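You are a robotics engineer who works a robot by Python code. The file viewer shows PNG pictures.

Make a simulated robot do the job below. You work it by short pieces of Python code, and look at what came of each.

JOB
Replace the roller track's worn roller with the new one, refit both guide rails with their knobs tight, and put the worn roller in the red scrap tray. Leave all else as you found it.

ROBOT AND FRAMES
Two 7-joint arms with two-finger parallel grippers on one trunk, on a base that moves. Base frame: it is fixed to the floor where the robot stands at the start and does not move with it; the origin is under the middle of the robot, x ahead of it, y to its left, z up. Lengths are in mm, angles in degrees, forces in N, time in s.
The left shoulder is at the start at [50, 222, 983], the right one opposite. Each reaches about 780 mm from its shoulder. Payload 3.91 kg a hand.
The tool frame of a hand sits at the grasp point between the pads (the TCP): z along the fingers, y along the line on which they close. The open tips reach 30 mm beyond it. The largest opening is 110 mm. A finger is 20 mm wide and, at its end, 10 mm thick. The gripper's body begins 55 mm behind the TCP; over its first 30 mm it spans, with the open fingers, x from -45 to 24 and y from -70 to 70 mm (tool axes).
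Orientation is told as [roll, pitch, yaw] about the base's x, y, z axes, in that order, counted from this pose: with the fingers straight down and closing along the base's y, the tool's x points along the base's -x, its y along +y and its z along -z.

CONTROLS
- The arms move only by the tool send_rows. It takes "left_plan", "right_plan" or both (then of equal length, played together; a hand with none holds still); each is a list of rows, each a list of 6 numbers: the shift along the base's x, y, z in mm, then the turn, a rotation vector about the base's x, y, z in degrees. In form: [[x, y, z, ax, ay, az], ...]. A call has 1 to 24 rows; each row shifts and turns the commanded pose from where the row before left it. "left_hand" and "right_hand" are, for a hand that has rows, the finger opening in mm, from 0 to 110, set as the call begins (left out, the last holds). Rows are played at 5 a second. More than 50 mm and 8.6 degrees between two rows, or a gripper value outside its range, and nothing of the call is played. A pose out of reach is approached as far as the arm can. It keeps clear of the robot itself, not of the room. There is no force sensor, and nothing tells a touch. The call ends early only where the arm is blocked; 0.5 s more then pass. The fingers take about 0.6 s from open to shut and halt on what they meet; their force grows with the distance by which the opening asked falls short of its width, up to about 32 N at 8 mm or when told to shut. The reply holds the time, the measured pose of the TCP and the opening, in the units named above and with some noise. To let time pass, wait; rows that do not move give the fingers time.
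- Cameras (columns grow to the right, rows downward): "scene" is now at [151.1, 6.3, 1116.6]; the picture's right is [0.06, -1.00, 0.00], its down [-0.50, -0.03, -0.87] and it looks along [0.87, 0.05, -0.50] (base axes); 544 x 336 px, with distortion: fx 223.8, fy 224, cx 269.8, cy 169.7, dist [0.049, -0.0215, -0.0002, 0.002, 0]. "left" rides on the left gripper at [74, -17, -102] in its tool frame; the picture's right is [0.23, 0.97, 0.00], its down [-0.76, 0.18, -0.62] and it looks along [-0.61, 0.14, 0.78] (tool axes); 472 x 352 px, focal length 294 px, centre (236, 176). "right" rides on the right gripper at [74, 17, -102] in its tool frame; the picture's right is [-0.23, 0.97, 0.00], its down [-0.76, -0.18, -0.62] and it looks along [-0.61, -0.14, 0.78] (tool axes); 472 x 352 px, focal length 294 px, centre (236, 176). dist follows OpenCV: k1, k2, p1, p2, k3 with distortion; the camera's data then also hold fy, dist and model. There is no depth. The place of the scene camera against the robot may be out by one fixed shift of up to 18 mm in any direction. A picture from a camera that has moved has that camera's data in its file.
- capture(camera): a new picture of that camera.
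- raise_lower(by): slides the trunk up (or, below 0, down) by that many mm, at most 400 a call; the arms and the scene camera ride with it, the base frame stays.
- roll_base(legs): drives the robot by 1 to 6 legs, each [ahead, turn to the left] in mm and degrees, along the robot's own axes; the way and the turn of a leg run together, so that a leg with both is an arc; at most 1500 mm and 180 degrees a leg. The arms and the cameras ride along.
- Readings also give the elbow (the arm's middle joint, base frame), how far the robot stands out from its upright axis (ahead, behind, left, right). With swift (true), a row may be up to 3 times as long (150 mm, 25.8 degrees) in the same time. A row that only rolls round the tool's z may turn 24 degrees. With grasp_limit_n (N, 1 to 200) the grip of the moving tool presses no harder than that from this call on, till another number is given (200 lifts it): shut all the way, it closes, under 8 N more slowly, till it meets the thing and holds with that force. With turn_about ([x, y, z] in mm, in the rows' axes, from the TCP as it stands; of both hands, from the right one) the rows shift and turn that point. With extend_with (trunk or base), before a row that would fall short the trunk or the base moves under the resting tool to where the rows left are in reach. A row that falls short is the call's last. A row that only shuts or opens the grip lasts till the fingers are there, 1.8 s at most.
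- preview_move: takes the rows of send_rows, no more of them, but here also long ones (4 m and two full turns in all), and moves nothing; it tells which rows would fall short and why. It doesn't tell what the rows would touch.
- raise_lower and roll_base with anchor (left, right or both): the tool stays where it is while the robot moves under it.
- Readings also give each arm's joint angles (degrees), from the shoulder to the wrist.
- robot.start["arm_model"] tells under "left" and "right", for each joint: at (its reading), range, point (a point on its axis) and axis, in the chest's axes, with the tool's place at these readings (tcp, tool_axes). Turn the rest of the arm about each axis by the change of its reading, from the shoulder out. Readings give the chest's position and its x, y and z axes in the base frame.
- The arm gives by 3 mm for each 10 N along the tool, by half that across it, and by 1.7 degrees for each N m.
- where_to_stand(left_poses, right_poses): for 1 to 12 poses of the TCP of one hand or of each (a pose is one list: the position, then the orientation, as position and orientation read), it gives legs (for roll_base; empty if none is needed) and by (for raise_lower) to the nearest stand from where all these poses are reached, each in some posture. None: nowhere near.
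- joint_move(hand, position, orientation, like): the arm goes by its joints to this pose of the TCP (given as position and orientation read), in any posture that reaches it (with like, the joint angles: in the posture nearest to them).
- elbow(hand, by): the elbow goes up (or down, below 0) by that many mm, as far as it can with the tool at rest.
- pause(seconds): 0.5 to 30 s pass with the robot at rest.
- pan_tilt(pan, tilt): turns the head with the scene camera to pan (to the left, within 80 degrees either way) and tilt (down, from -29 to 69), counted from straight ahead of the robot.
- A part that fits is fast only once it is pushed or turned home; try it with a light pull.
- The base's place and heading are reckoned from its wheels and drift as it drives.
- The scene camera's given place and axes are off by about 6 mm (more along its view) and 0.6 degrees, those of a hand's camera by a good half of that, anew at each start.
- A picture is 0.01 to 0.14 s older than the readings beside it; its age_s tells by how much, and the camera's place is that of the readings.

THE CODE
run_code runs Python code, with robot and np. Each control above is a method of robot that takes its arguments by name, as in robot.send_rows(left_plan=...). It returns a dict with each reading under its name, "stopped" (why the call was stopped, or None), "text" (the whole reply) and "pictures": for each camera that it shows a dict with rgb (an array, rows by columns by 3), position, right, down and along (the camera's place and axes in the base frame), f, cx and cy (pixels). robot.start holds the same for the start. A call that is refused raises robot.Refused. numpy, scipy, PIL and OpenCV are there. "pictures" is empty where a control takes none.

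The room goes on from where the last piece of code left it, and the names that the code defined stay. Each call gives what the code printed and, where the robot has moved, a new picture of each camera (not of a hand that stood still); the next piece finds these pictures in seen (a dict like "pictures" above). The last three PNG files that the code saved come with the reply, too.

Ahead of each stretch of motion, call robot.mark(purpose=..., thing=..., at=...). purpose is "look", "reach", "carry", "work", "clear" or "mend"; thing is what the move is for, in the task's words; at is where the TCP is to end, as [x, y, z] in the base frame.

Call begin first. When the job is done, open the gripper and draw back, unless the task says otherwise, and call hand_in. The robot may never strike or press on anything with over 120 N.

Request:
begin()

```text
The code runs in /workdir/runs/start0.
clock: 0.0
left_position: [446.7, 368.9, 1064.1]
left_orientation: [-0.1, 0.0, 0.0]
left_width: 110.1
left_joint angles: [-28.0, 138.3, 37.8, 69.8, 129.7, -102.6, 11.8]
left_elbow: [171.6, 411.1, 1180.5]
right_position: [395.7, -77.2, 1152.3]
right_orientation: [0.0, 0.0, 0.0]
right_width: 109.9
right_joint angles: [140.8, 14.6, -98.6, 63.2, -46.3, 115.2, -125.1]
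right_elbow: [238.7, -277.1, 1206.2]
trunk travel left (down, up): [-225.0, 257.0]
robot x, y, heading: [-1.7, -0.8, 0.1]
stands out: [492.0, 293.0, 483.0, 346.0]
chest position: [0.4, -0.8, 983.3]
chest axes: [[1.0, 0.0, 0.0], [0.0, 1.0, 0.0], [0.0, 0.0, 1.0]]
head pan, tilt: [3.2, 29.8]
at 0 s; pictures: scene, right, left
```

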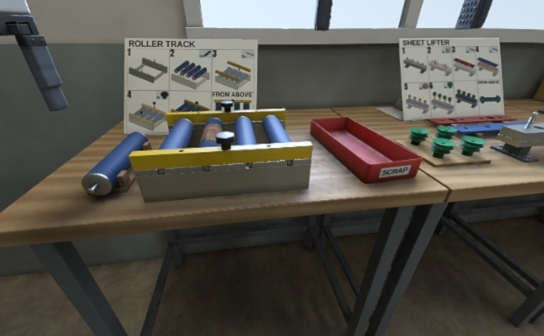

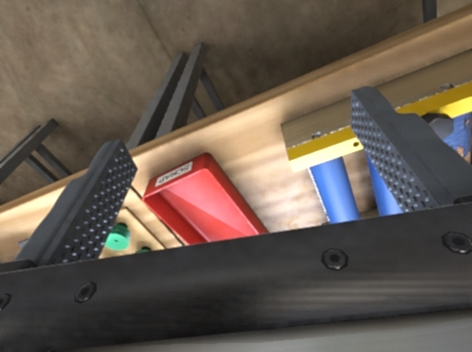

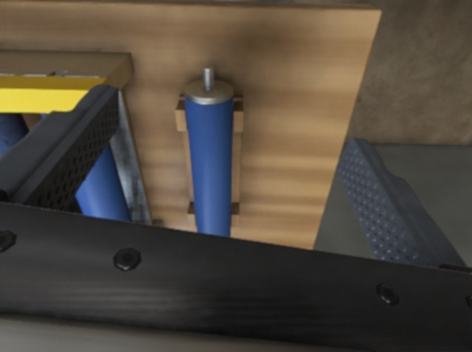

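```python
from PIL import Image
import cv2, json
S=robot.start
print(S.keys())
for k,v in S['pictures'].items():
    print(k,{a:(b if a!='rgb' else b.shape) for a,b in v.items()})
print(S['arm_model'])
def save(p,name,box=None,s=3):
    im=Image.fromarray(p['rgb'] if isinstance(p,dict) else p)
    if box: im=im.crop(box)
    im=im.resize((int(im.width*s),int(im.height*s)),Image.LANCZOS); im.save(name)
save(S['pictures']['scene'],'a.png',(70,25,330,215),5)
save(S['pictures']['scene'],'b.png',None,3)
```

```text
dict_keys(['stopped', 'text', 'clock', 'left_position', 'left_orientation', 'left_width', 'left_joint angles', 'left_elbow', 'right_position', 'right_orientation', 'right_width', 'right_joint angles', 'right_elbow', 'trunk travel left (down, up)', 'robot x, y, heading', 'stands out', 'chest position', 'chest axes', 'head pan, tilt', 'pictures', 'arm_model'])
scene {'position': array([ 151.1,    6.3, 1116.6]), 'right': array([ 0.0566, -0.9984,  0.    ]), 'down': array([-0.4956, -0.0281, -0.8681]), 'along': array([ 0.8667,  0.0491, -0.4964]), 'f': 223.8, 'cx': 269.8, 'cy': 169.7, 'fy': 224.0, 'dist': array([ 0.049 , -0.0215, -0.0002,  0.002 ,  0.    ]), 'model': 'radial', 'age_s': 0.031, 'rgb': (336, 544, 3)}
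right {'position': array([ 321.6,  -60.6, 1255.2]), 'right': array([2.272e-01, 9.739e-01, 8.000e-04]), 'down': array([ 0.7621, -0.1783,  0.6224]), 'along': array([ 0.6063, -0.1407, -0.7827]), 'f': 293.8, 'cx': 236.0, 'cy': 176.0, 'age_s': 0.022, 'rgb': (352, 472, 3)}
left {'position': array([ 374. ,  351.1, 1166.9]), 'right': array([-2.269e-01,  9.739e-01, -8.000e-04]), 'down': array([0.762 , 0.178 , 0.6227]), 'along': array([ 0.6066,  0.1406, -0.7825]), 'f': 293.8, 'cx': 236.0, 'cy': 176.0, 'age_s': 0.032, 'rgb': (352, 472, 3)}
{'left': {'at': [-27.95, 138.31, 37.79, 69.82, 129.7, -102.59, 11.84], 'range': [[-66.0, 170.0], [-23.0, 147.0], [-147.0, 147.0], [2.0, 144.0], [-164.0, 164.0], [-115.0, 115.0], [-172.0, 172.0]], 'point': [[50.0, 157.8, 0.0], [50.0, 222.2, 0.0], [81.3, 281.6, 58.9], [172.0, 411.0, 196.1], [260.4, 408.2, 228.6], [447.5, 369.0, 271.3], [447.5, 369.0, 216.3]], 'axis': [[0.0, -1.0, 0.0], [0.8833, 0.0, -0.4687], [-0.35, -0.665, -0.6597], [0.2949, 0.5902, -0.7515], [-0.9553, 0.2001, -0.2178], [-0.2052, -0.9787, 0.0008], [0.0004, 0.0007, 1.0]], 'slides': [False, False, False, False, False, False, False], 'tcp': [447.4, 368.9, 81.3], 'tool_axes': [[-1.0, 0.0, 0.0004], [0.0, 1.0, -0.0007], [-0.0004, -0.0007, -1.0]]}, 'right': {'at': [140.77, 14.58, -98.64, 63.19, -46.32, 115.16, -125.08], 'range': [[-66.0, 170.0], [-23.0, 147.0], [-147.0, 147.0], [2.0, 144.0], [-164.0, 164.0], [-115.0, 115.0], [-172.0, 172.0]], 'point': [[50.0, -157.8, 0.0], [50.0, -222.2, 0.0], [104.6, -244.7, 66.9], [237.6, -278.0, 225.1], [294.0, -222.9, 276.8], [395.9, -77.9, 360.1], [395.9, -77.9, 305.1]], 'axis': [[0.0, -1.0, 0.0], [0.7747, 0.0, -0.6324], [0.612, -0.2518, 0.7497], [-0.742, 0.1454, 0.6545], [0.5203, 0.7404, 0.4254], [-0.8182, 0.575, 0.0], [0.0001, 0.0003, -1.0]], 'slides':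 [False, False, False, False, False, False, False], 'tcp': [395.9, -77.9, 170.1], 'tool_axes': [[-1.0, 0.0003, -0.0001], [0.0003, 1.0, 0.0003], [0.0001, 0.0003, -1.0]]}}
at 0 s; pictures: a.png, b.png
```

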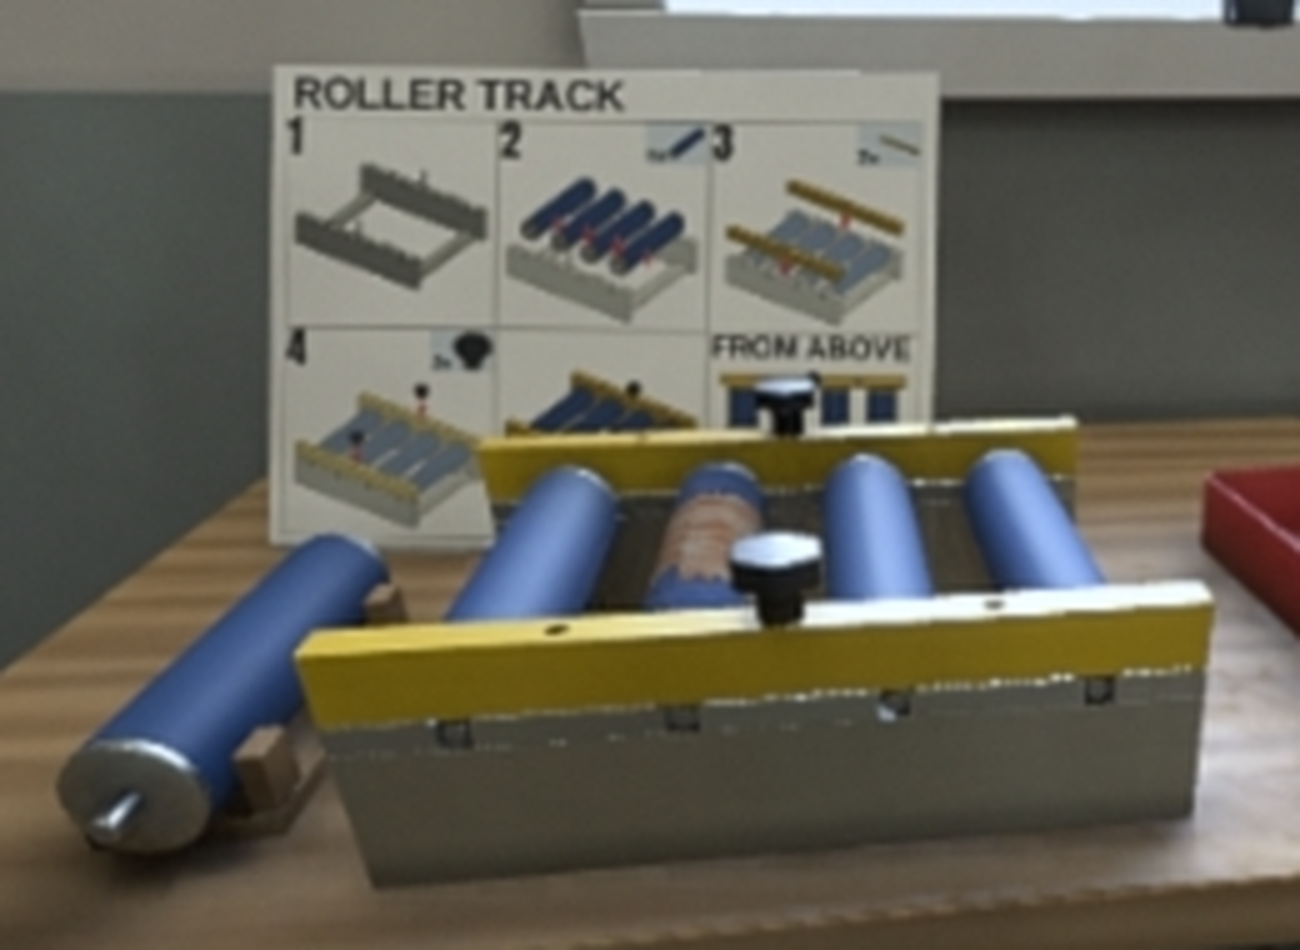

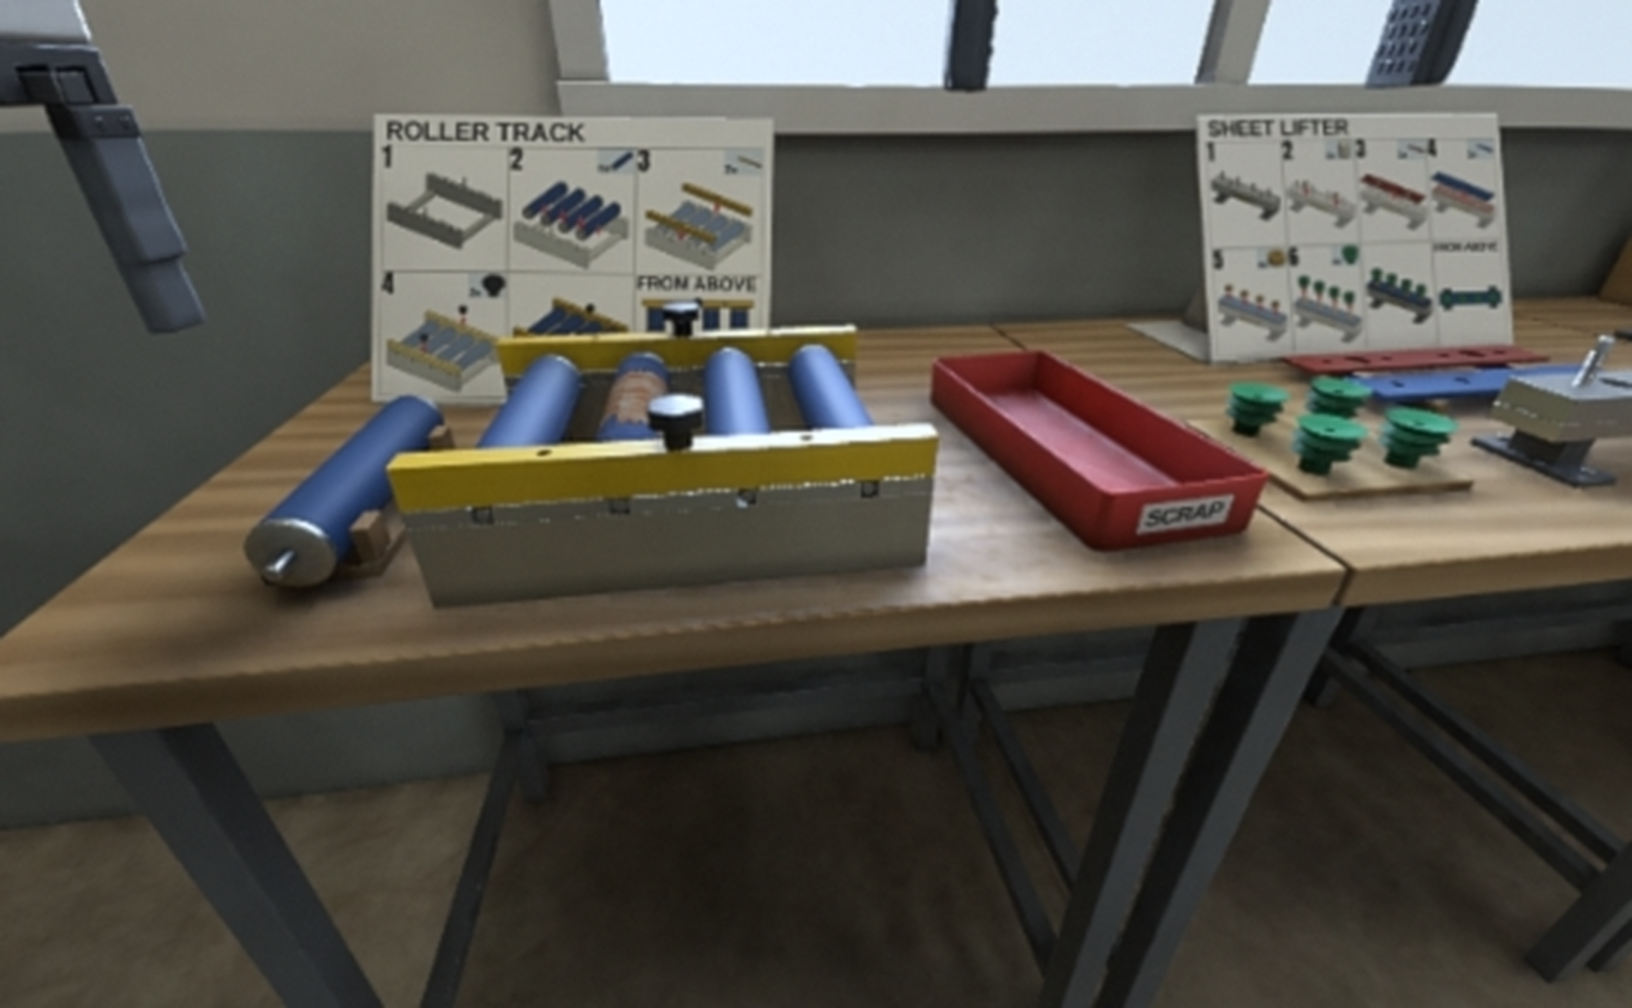

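```python
def cap(cam,n=4):
    ps=[robot.capture(camera=cam)['pictures'][cam] for i in range(n)]
    p=dict(ps[-1]); p['rgb']=np.mean([q['rgb'].astype(float) for q in ps],0).round().astype(np.uint8)
    for k in ['position','right','down','along']:
        p[k]=np.mean([q[k] for q in ps],0)
    return p
def ray(p,u,v):
    x=(u-p['cx'])/p['f']; y=(v-p['cy'])/p.get('fy',p['f'])
    if p.get('dist') is not None:
        K=np.array([[p['f'],0,p['cx']],[0,p.get('fy',p['f']),p['cy']],[0,0,1]])
        x,y=cv2.undistortPointsIter(np.array([[[u,v]]],float),K,np.array(p['dist']),None,None,(3,50,1e-9))[0,0]
    d=p['along']+x*p['right']+y*p['down']; return np.array(p['position'],float),d/np.linalg.norm(d)
def proj(p,P):
    P=np.atleast_2d(np.array(P,float))-p['position']
    c=np.stack([P@p['right'],P@p['down'],P@p['along']],1)
    K=np.array([[p['f'],0,p['cx']],[0,p.get('fy',p['f']),p['cy']],[0,0,1]])
    d=np.array(p['dist'],float) if p.get('dist') is not None else np.zeros(5)
    return cv2.projectPoints(c,np.zeros(3),np.zeros(3),K,d)[0][:,0]
def onz(p,u,v,z):
    o,d=ray(p,u,v); return o+d*(z-o[2])/d[2]
def tri(*obs):
    A=np.zeros((3,3));b=np.zeros(3);rs=[ray(*o) for o in obs]
    for o,d in rs:
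        M=np.eye(3)-np.outer(d,d);A+=M;b+=M@o
    P=np.linalg.solve(A,b)
    return P.round(1),[round(float(np.linalg.norm(np.cross(P-o,d))),1) for o,d in rs]
from PIL import ImageDraw
def zoom(p,name,box=None,s=4,pts=None,grid=20,gain=1.0):
    a=p['rgb']
    if gain!=1: a=(255*(a/255.)**(1/gain)).astype(np.uint8)
    im=Image.fromarray(a)
    if box is None: box=(0,0,im.width,im.height)
    im=im.crop(box).resize((int((box[2]-box[0])*s),int((box[3]-box[1])*s)),Image.BICUBIC)
    d=ImageDraw.Draw(im)
    T=lambda u,v:((u+.5-box[0])*s,(v+.5-box[1])*s)
    if grid:
        for u in range(-(-box[0]//grid)*grid,box[2],grid):
            x,_=T(u,0); d.line([(x,0),(x,8)],fill=(0,255,0)); d.text((x+2,8),str(u),fill=(0,255,0))
            for v in range(-(-box[1]//grid)*grid,box[3],grid):
                x,y=T(u,v); d.point([(x,y),(x+1,y),(x-1,y),(x,y+1),(x,y-1)],fill=(0,255,0))
        for v in range(-(-box[1]//grid)*grid,box[3],grid):
            _,y=T(0,v); d.line([(0,y),(8,y)],fill=(0,255,0)); d.text((10,y-5),str(v),fill=(0,255,0))
    if pts is not None:
        for u,v in proj(p,pts):
            x,y=T(u,v); d.ellipse([x-2,y-2,x+2,y+2],outline=(255,0,255))
    im.save(name)
s0=cap('scene',6);l0=cap('left');r0=cap('right')
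zoom(s0,'a.png',(70,85,330,215),6)
zoom(l0,'b.png',(0,0,300,250),4)
zoom(r0,'c.png',(130,50,472,250),4)
```

```text
at 0 s; pictures: a.png, b.png, c.png
```

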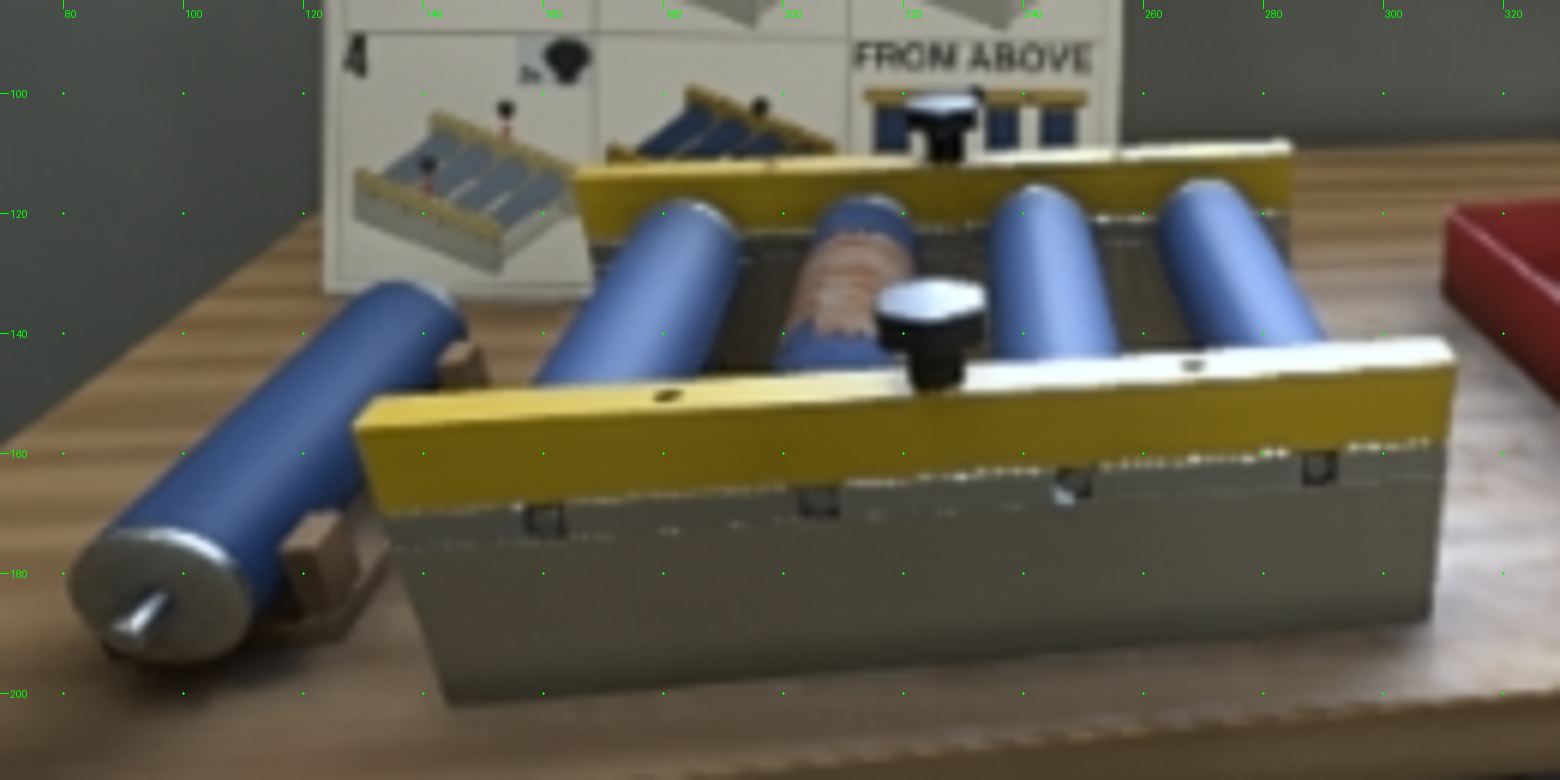

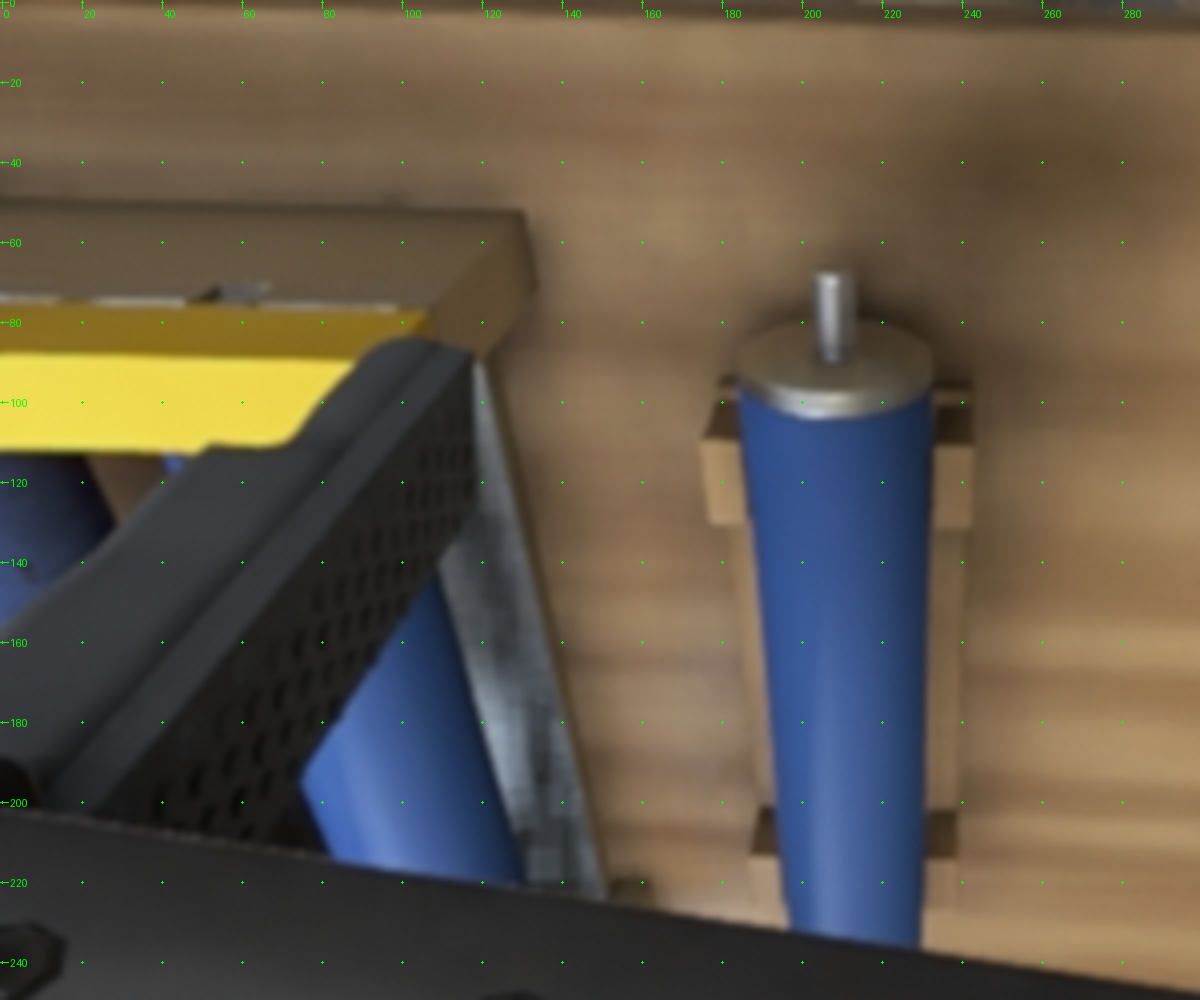

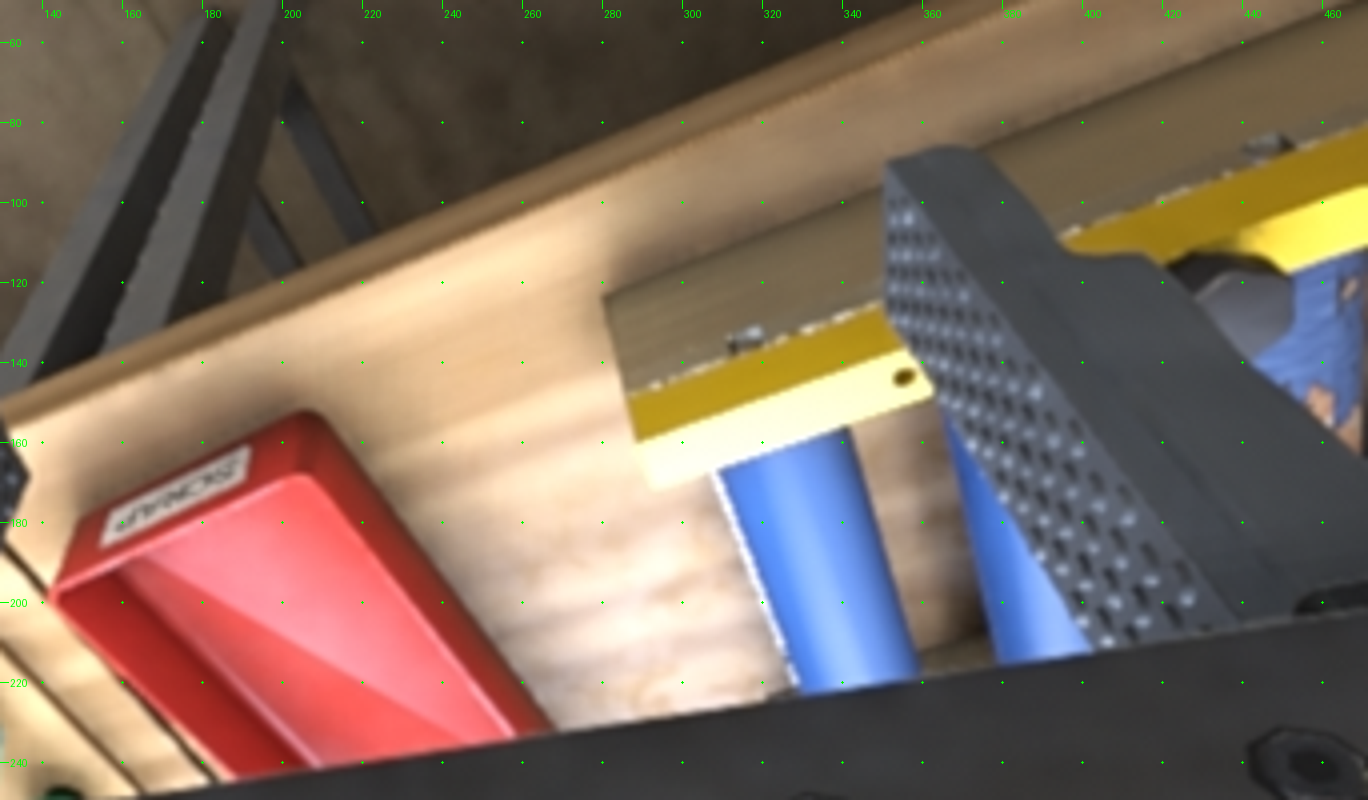

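```python
print('frame bl',tri((s0,144,202),(l0,130.5,52.3)))
print('frame br',tri((s0,307.8,187.5),(r0,280.3,123.7)))
print('rail tr',tri((s0,312,145),(r0,288.5,160)))
print('rail br',tri((s0,310.7,158),(r0,286,148.5)))
print('hole r',tri((s0,268.2,145.3),(r0,355.3,143.6)))
print('axle',tri((s0,90.5,190),(l0,208,68)))
print('knob',tri((s0,224.6,134),(r0,439,129)))
print('rail bl',tri((s0,133.5,170.5),(l0,107,77)))
print('slot4',tri((s0,289.3,162.5),(r0,316,135)))
print('slot1',tri((s0,160.3,171),(l0,59,73)))
print('slot2',tri((s0,206,168),(r0,447,86)))
print('tray',tri((s0,369.5,165),(r0,205,168)))
zoom(s0,'a.png',(290,95,450,215),8)
zoom(s0,'b.png',(120,35,265,140),10,grid=0)
```

```text
frame bl (array([484.2, 265.7, 848.4]), [2.0, 2.0])
frame br (array([549.4, -47.5, 849.3]), [4.4, 4.4])
rail tr (array([549. , -47.9, 946.6]), [3.7, 3.7])
rail br (array([549.5, -47.7, 918.9]), [4.0, 4.0])
hole r (array([542.7,  34.9, 947.1]), [3.7, 3.7])
axle (array([471. , 346.8, 881.9]), [1.3, 1.3])
knob (array([523.1, 111.6, 976.1]), [4.4, 4.4])
rail bl (array([485. , 265.4, 917.8]), [2.1, 2.1])
slot4 (array([541.8,  -5.9, 912. ]), [4.3, 4.3])
slot1 (array([493.4, 223.3, 912.9]), [1.6, 1.6])
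slot2 (array([508.7, 149.6, 913.8]), [4.3, 4.3])
tray (array([ 574.3, -172.3,  893. ]), [4.0, 4.0])
at 0 s; pictures: a.png, b.png
```

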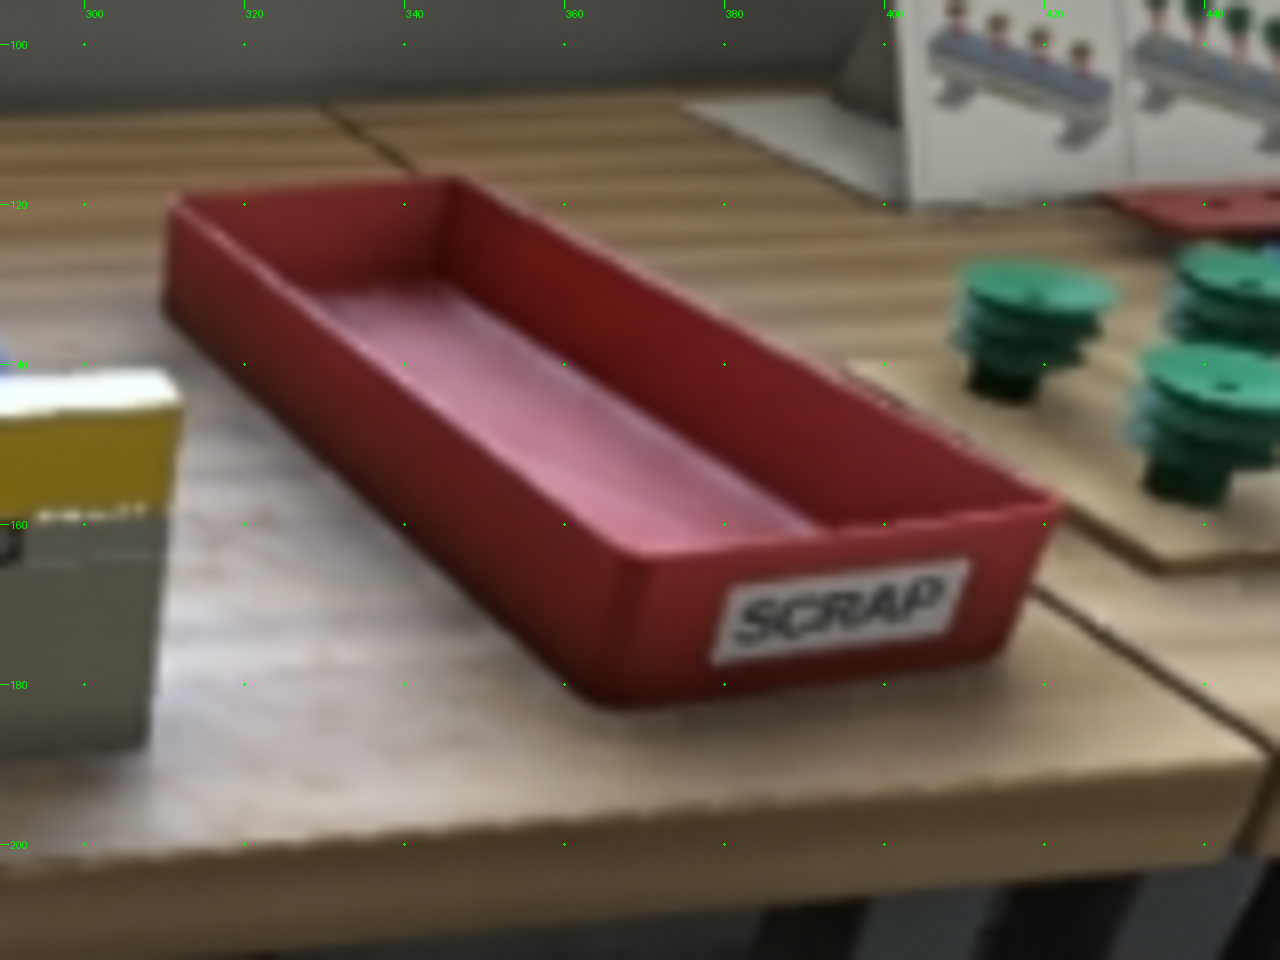

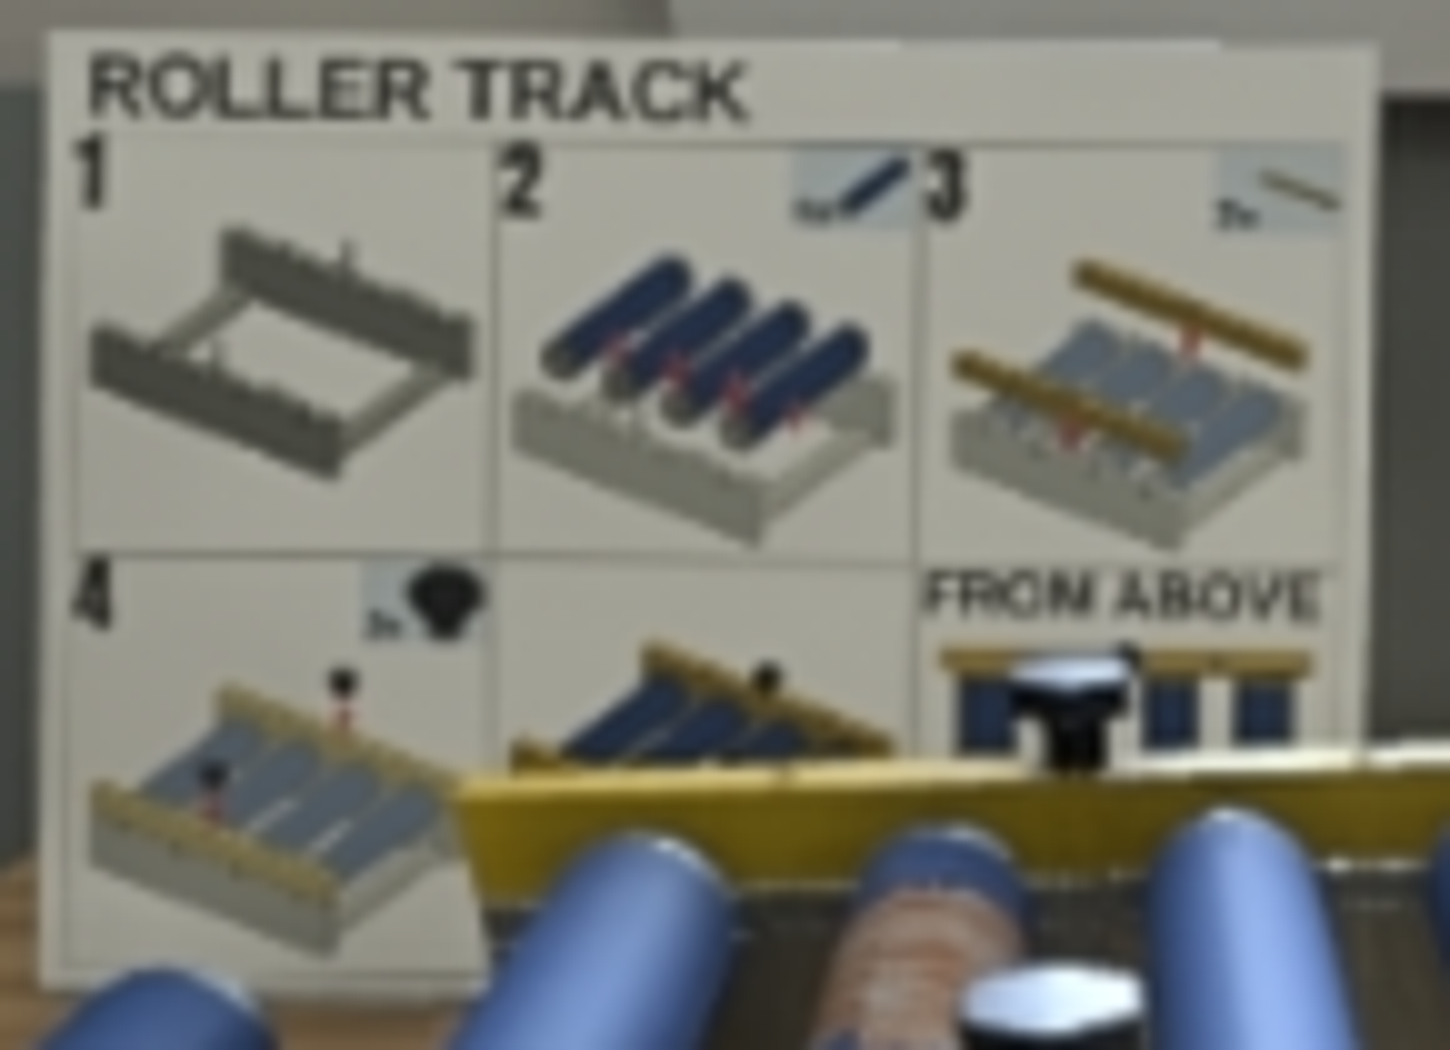

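```python
np.set_printoptions(precision=1,suppress=True,linewidth=160)
for n,u,v,z in [('near rail fl',128.7,155.5,946.5),('near rail bl',132,151,946.5),('near fr',312,145,946.5),('near br',310,141,946.5),
 ('hole l',180.8,150.4,946.5),('hole r',268.2,145.3,946.5),('knob',224.6,134,976),
 ('far fl',165,113.7,946.5),('far fr',284.8,110,946.5),('far hole l',198,111.7,946.5),('far hole r',256,110,946.5),('far knob',226.5,101.5,976),
 ('far fl b',168,125,918),('far fr b',284.5,120,918),
 ('tray fl',369,164,893),('tray fr',422,157,893),('tray bl',311,119,893),('tray br',346,116.7,893),
 ('tray fl b',366,183,849),('tray fr b',414,176.5,849),('tray bl b',310,134,849),
 ('sheet l',123.5,133.5,849),('sheet mid',168,134,849),('bench corner',448.5,189,849),('bench edge',150,221,849),('bench edge',300,203,849),('bench left',0,210,849),('bench left',70,158,849),('bench back',330,107.5,849),
 ]:
    print(n,onz(s0,u,v,z))
print(onz(l0,381,11,849),onz(l0,315,245,849),onz(l0,200,5,849))
zoom(s0,'a.png',(195,90,255,160),14,grid=10,gain=1.6)
zoom(r0,'b.png',(400,90,472,160),14,grid=10,gain=1.6)
```

```text
near rail fl [482.9 265.1 946.5]
near rail bl [500.6 270.1 946.5]
near fr [546.4 -51.1 946.5]
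near br [565.9 -49.3 946.5]
hole l [508.5 186.3 946.5]
hole r [540.6  31.4 946.5]
knob [517.6 106.3 976. ]
far fl [732.8 320.1 946.5]
far fr [792.   -0.1 946.5]
far hole l [759.1 239.8 946.5]
far hole r [787.7  81.8 946.5]
far knob [756.7 156.8 976. ]
far fl b [725.5 315.3 918. ]
far fr b [790.6  -0.2 918. ]
tray fl [ 577.  -176.4  893. ]
tray fr [ 616. -300.  893.]
tray bl [885.9 -88.3 893. ]
tray br [ 916.1 -208.1  893. ]
tray fl b [ 572.3 -178.   849. ]
tray fr b [ 605.9 -292.1  849. ]
tray bl b [864.3 -87.  849. ]
sheet l [830.1 527.3 849. ]
sheet mid [836. 382. 849.]
bench corner [ 559.5 -336.6  849. ]
bench edge [430.9 227.1 849. ]
bench edge [493.9 -32.  849. ]
bench left [444.5 511.1 849. ]
bench left [649.7 553.5 849. ]
bench back [1210.3 -211.4  849. ]
[392.7 497.4 849. ] [735.9 573.  849. ] [427.  328.2 849. ]
at 0 s; pictures: a.png, b.png
```

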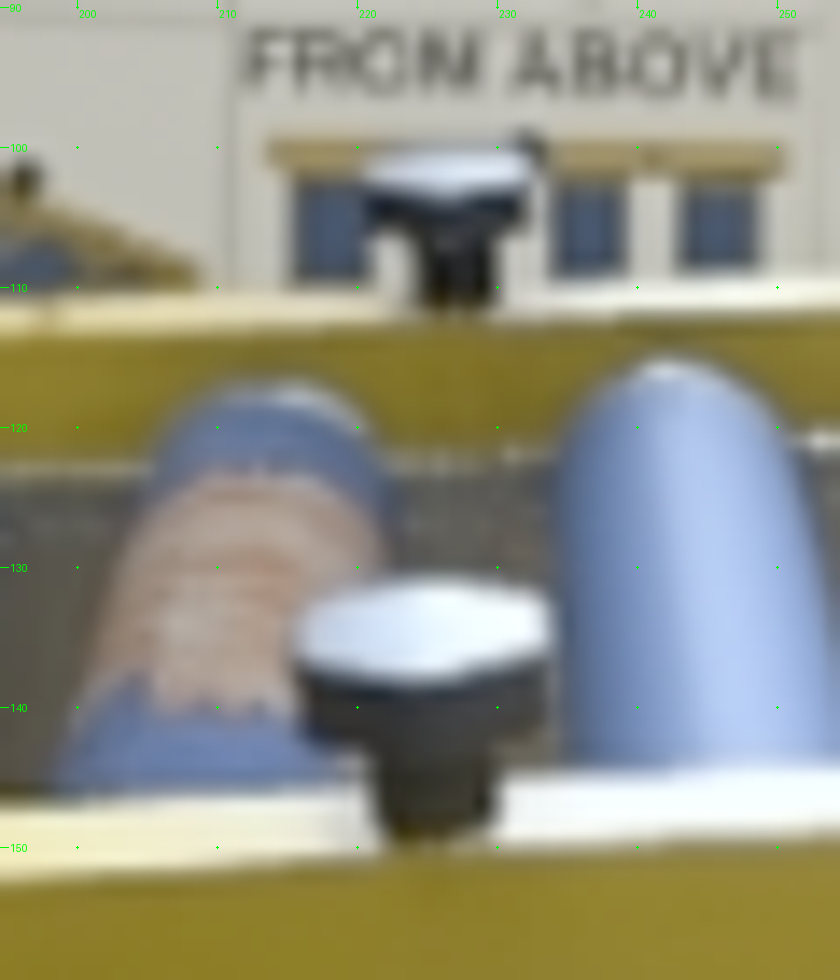

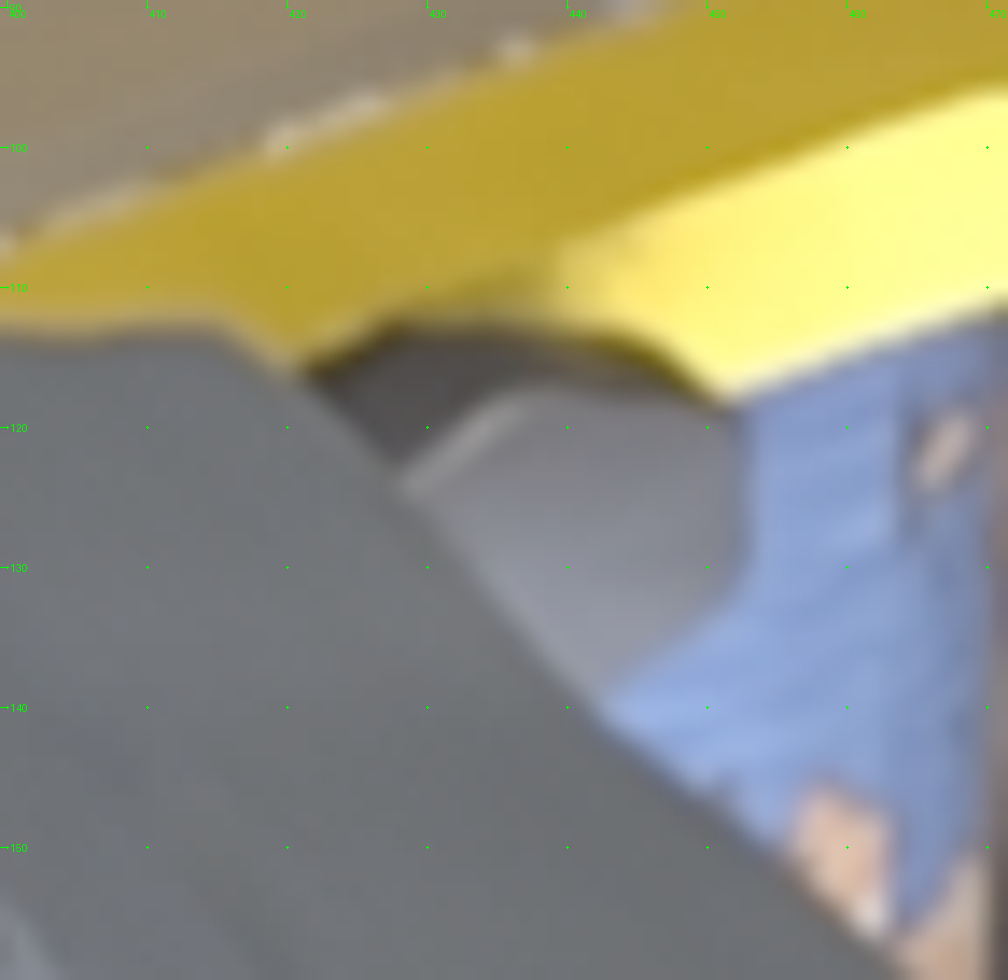

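```python
from scipy.spatial.transform import Rotation as Rot
from scipy.optimize import least_squares
AM=S['arm_model']
def fk(h,q,full=False):
    m=AM[h];R=np.eye(3);t=np.zeros(3);pts=[]
    for i in range(7):
        a=np.array(m['axis'][i]);a=a/np.linalg.norm(a);p=np.array(m['point'][i])
        pts.append(R@p+t)
        Ri=Rot.from_rotvec(a*np.radians(q[i]-m['at'][i])).as_matrix()
        t=R@(p-Ri@p)+t;R=R@Ri
    P=R@np.array(m['tcp'])+t; A=R@np.array(m['tool_axes']).T
    return (P,A,pts) if full else (P,A)
R0=np.diag([-1.,1,-1])
def ori2R(o): return Rot.from_euler('xyz',o,degrees=True).as_matrix()@R0
def R2ori(R): return Rot.from_matrix(R@R0.T).as_euler('xyz',degrees=True)
def ik(h,P,R,q0,w=0.02):
    rg=np.array(AM[h]['range']);q0=np.clip(q0,rg[:,0]+.1,rg[:,1]-.1)
    def f(q):
        p,A=fk(h,q)
        return np.r_[p-P,Rot.from_matrix(A@R.T).as_rotvec()*300,w*(q-q0)]
    r=least_squares(f,q0,bounds=(rg[:,0],rg[:,1]))
    return r.x,np.linalg.norm(r.fun[:6])
th=11.7
def B(u,v,z):
    c,s=np.cos(np.radians(th)),np.sin(np.radians(th)); return np.array([u*c-v*s,u*s+v*c,z])
L=[list(B(775,0,990))+[0,0,th],list(B(775,0,1030))+[0,0,th-90],list(B(660,244,900))+[0,0,th],list(B(653,38,930))+[0,0,th],list(B(660,340,885))+[0,0,th]]
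Rr=[list(B(532,0,990))+[0,0,th],list(B(532,0,1030))+[0,0,th+90],list(B(653,38,930))+[0,0,th],list(B(690,-345,890))+[0,0,th],list(B(660,-225,885))+[0,0,th]]
r=robot.where_to_stand(left_poses=L,right_poses=Rr);print(r['text'])
for adv,zc in [(220,1100),(220,1170),(250,1100),(250,1170),(250,1230)]:
    print('adv',adv,'zc',zc)
    for h,ps in [('left',[(775,0,990),(775,0,1040),(660,244,900),(653,38,930),(660,340,885)]),('right',[(532,0,990),(653,38,930),(690,-345,890),(660,-225,885)])]:
        for u,v,z in ps:
            q,e=ik(h,np.array([u-adv,v,z-zc]),ori2R([0,0,0]),np.array(AM[h]['at']))
            print(h,(u,v,z),q.round(),round(e,1),fk(h,q,1)[2][3].round())
```

```text
legs: [[0.0, 14.0], [309.2, 0.0], [0.0, -14.0]]
by: 100.0
adv 220 zc 1100
left (775, 0, 990) [-66. 147.  73.  95. 109. -71.  58.] 140.6 [290. 368. 100.]
left (775, 0, 1040) [-66. 147.  79.  93. 109. -78.  58.] 140.3 [289. 368. 102.]
left (660, 244, 900) [-51. 141.  34. 104. 115. -58.  43.] 0.0 [247. 401. 136.]
left (653, 38, 930) [-66. 147.  68. 110. 106. -69.  71.] 68.4 [290. 369.  99.]
left (660, 340, 885) [-50. 128.  29. 100. 111. -61.  30.] 0.0 [209. 450. 109.]
right (532, 0, 990) [ 125.   14. -106.  114.  -61.   72.  -90.] 0.0 [ 295. -276.  162.]
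right (653, 38, 930) [ 111.    3. -112.   84.  -66.   73. -108.] 0.0 [ 332. -221.   97.]
right (690, -345, 890) [ 111.   57. -123.   91.  -79.   75. -151.] 0.0 [ 217. -464.   52.]
right (660, -225, 885) [ 110.   47. -121.  104.  -80.   71. -128.] 0.0 [ 256. -429.   64.]
adv 220 zc 1170
left (775, 0, 990) [-66. 147.  64.  98. 108. -62.  59.] 149.3 [291. 369.  98.]
left (775, 0, 1040) [-66. 147.  70.  96. 108. -69.  58.] 142.0 [290. 368.  99.]
left (660, 244, 900) [-62. 143.  33. 102. 109. -50.  47.] 0.0 [272. 394. 101.]
left (653, 38, 930) [-66. 147.  57. 113. 102. -57.  71.] 87.8 [291. 370.  95.]
left (660, 340, 885) [-61. 131.  29.  97. 108. -51.  31.] 0.0 [235. 442.  81.]
right (532, 0, 990) [ 115.   12. -110.  116.  -73.   67.  -84.] 0.0 [ 321. -268.  117.]
right (653, 38, 930) [ 103.    2. -116.   83.  -73.   67. -106.] 0.0 [ 343. -214.   58.]
right (690, -345, 890) [ 103.   55. -126.   89.  -81.   65. -151.] 0.0 [ 232. -457.   29.]
right (660, -225, 885) [ 102.   45. -124.  102.  -86.   63. -127.] 0.0 [ 271. -420.   34.]
adv 250 zc 1100
left (775, 0, 990) [-66. 147.  74.  98. 109. -73.  61.] 126.2 [290. 368. 101.]
left (775, 0, 1040) [-66. 147.  80.  95. 109. -79.  61.] 126.0 [289. 368. 103.]
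left (660, 244, 900) [-48. 137.  33. 112. 112. -58.  48.] 0.0 [231. 415. 138.]
left (653, 38, 930) [-66. 147.  69. 114. 105. -69.  75.] 59.4 [290. 369.  99.]
left (660, 340, 885) [-46. 123.  27. 107. 107. -62.  34.] 0.0 [186. 466. 106.]
right (532, 0, 990) [ 127.   14. -105.  119.  -60.   70.  -85.] 0.0 [ 289. -274.  171.]
right (653, 38, 930) [ 112.    5. -112.   91.  -67.   71. -102.] 0.0 [ 329. -227.  106.]
right (690, -345, 890) [ 113.   63. -124.   99.  -81.   75. -147.] 0.0 [ 194. -479.   50.]
right (660, -225, 885) [ 111.   51. -122.  112.  -83.   72. -124.] 0.0 [ 241. -442.   64.]
adv 250 zc 1170
left (775, 0, 990) [-66. 147.  65. 101. 107. -63.  62.] 135.0 [291. 369.  98.]
left (775, 0, 1040) [-66. 147.  71.  99. 108. -70.  61.] 127.7 [290. 368. 100.]
left (660, 244, 900) [-60. 139.  33. 110. 103. -50.  53.] 0.0 [259. 410. 101.]
left (653, 38, 930) [-66. 147.  58. 117. 100. -58.  76.] 79.2 [291. 370.  95.]
left (660, 340, 885) [-58. 126.  27. 104. 102. -52.  36.] 0.0 [214. 458.  81.]
right (532, 0, 990) [ 115.   12. -109.  121.  -74.   66.  -78.] 0.0 [ 320. -264.  121.]
right (653, 38, 930) [ 104.    3. -116.   90.  -75.   66.  -99.] 0.0 [ 341. -220.   64.]
right (690, -345, 890) [ 105.   60. -128.   97.  -85.   65. -147.] 0.0 [ 210. -472.   31.]
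right (660, -225, 885) [ 103.   48. -125.  109.  -90.   63. -122.] 0.0 [ 258. -433.   35.]
adv 250 zc 1230
left (775, 0, 990) [-66. 147.  58. 104. 105. -55.  62.] 150.5 [291. 370.  95.]
left (775, 0, 1040) [-66. 147.  64. 102. 107. -61.  62.] 137.1 [291. 369.  97.]
left (660, 244, 900) [-66. 147.  25. 105. 103. -37.  54.] 0.6 [290. 377.  87.]
left (653, 38, 930) [-66. 147.  49. 118.  96. -49.  77.] 104.6 [291. 372.  93.]
left (660, 340, 885) [-66. 134.  20.  99. 105. -38.  36.] 0.0 [253. 430.  70.]
right (532, 0, 990) [ 104.   11. -112.  121.  -88.   67.  -73.] 0.0 [ 339. -260.   62.]
right (653, 38, 930) [  96.    1. -119.   87.  -81.   62.  -98.] 0.0 [ 347. -211.   24.]
right (690, -345, 890) [  97.   56. -129.   92.  -87.   56. -146.] 0.0 [ 229. -461.    9.]
right (660, -225, 885) [  94.   45. -127.  104.  -96.   57. -120.] 0.0 [ 272. -422.    5.]
at 0 s; pictures: scene
```

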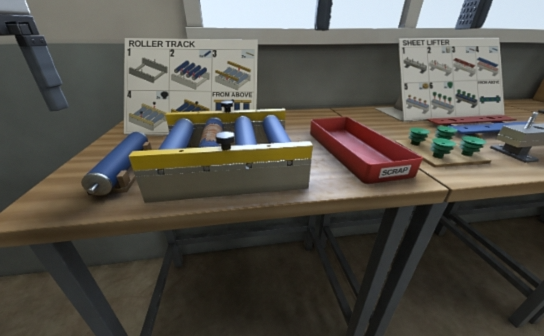

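```python
rng=np.random.default_rng(0)
def allik(h,P,R,n=30):
    rg=np.array(AM[h]['range']);out=[]
    for i in range(n):
        q,e=ik(h,P,R,rng.uniform(rg[:,0],rg[:,1]),w=0.001)
        if e<0.5: out.append(q)
    return sorted(out,key=lambda q:q[2])
for h,u,v,z,yaw in [('left',532,0,990,0),('left',775,0,990,0),('right',775,0,990,0)]:
    print(h,u)
    for q in allik(h,np.array([u-270,v,z-1130]),ori2R([0,0,yaw]),20):
        print(q.round(),fk(h,q,1)[2][3].round())
```

```text
left 532
[ 151.   -2. -127.  124.  146.  -42.   76.] [203. 195. 254.]
[ 127.   11. -109.  124.  -63.   63.  -80.] [291. 260. 172.]
[ 99.  15. -87. 124. -79.  90. -71.] [339. 278.  49.]
[ 87.  13. -77. 124. -86. 102. -69.] [344. 270. -12.]
[  78.   10.  -70.  124.   90. -111.  111.] [341. 258. -53.]
[  75.    9.  -67.  124.   88. -115.  111.] [338. 251. -71.]
[  75.    9.  -67.  124.   88. -115.  111.] [338. 251. -71.]
[  75.    9.  -67.  124.   88. -115.  111.] [338. 251. -71.]
left 775
[ 102.    7.  -99.   68.  -76.   88. -121.] [342. 238.  58.]
[100.   7. -97.  68. 101. -89.  60.] [343. 239.  51.]
[ 93.   7. -85.  68.  91. -96.  61.] [347. 240.  19.]
[  76.    1.  -55.   68.   61. -115.   56.] [341. 209. -63.]
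[  76.    1.  -55.   68.   61. -115.   56.] [341. 209. -63.]
right 775
[ 124.   -6. -139.   68.  -33.   66. -136.] [ 304. -180.  151.]
[ 113.    3. -119.   68.  123.  -76.   54.] [ 328. -220.  109.]
[ 109.    5. -110.   68.  115.  -81.   57.] [ 335. -230.   88.]
[ 105.    6. -104.   68.  -72.   85. -121.] [ 339. -235.   71.]
[ 103.    7. -102.   68.  106.  -86.   59.] [ 341. -237.   65.]
[ 103.    7. -100.   68.  -75.   87. -121.] [ 342. -238.   61.]
[ 96.   7. -90.  68.  96. -93.  60.] [ 346. -240.   33.]
[  76.    1.  -55.   68.   61. -115.   56.] [ 341. -209.  -63.]
[  76.    1.  -55.   68.   61. -115.   56.] [ 341. -209.  -63.]
at 0 s; pictures: none, as the robot has not moved
```

```python
def show(r,keys=None):
    print('\n'.join(l for l in r['text'].split('\n') if not any(l.startswith(k) for k in ['chest axes','trunk travel'])))
robot.mark(purpose='reach',thing='roller track',at=[600,490,1204])
r=robot.raise_lower(by=140)
r=robot.roll_base(legs=[[235,11.7]])
print(r['stopped'])
r=robot.pan_tilt(pan=3,tilt=48);show(r)
s1=cap('scene',6);l1=cap('left');r1=cap('right')
zoom(s1,'a.png',None,3,grid=40)
```

```text
None
clock: 5.5
left_position: [600.2, 476.1, 1204.1]
left_orientation: [0.1, 0.0, 11.7]
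left_width: 110.1
left_joint angles: [-27.9, 138.3, 37.8, 69.7, 129.7, -102.6, 11.8]
left_elbow: [320.5, 461.1, 1317.2]
right_position: [639.4, 27.7, 1293.6]
right_orientation: [0.1, 0.1, 11.6]
right_width: 109.9
right_joint angles: [140.7, 14.5, -98.5, 63.0, -46.5, 115.3, -125.1]
right_elbow: [524.5, -202.5, 1347.1]
robot x, y, heading: [239.5, 23.5, 11.7]
stands out: [493.0, 293.0, 482.0, 345.0]
chest position: [237.4, 25.1, 1121.4]
head pan, tilt: [2.9, 48.0]
at 6 s; pictures: scene, right, left, a.png
```

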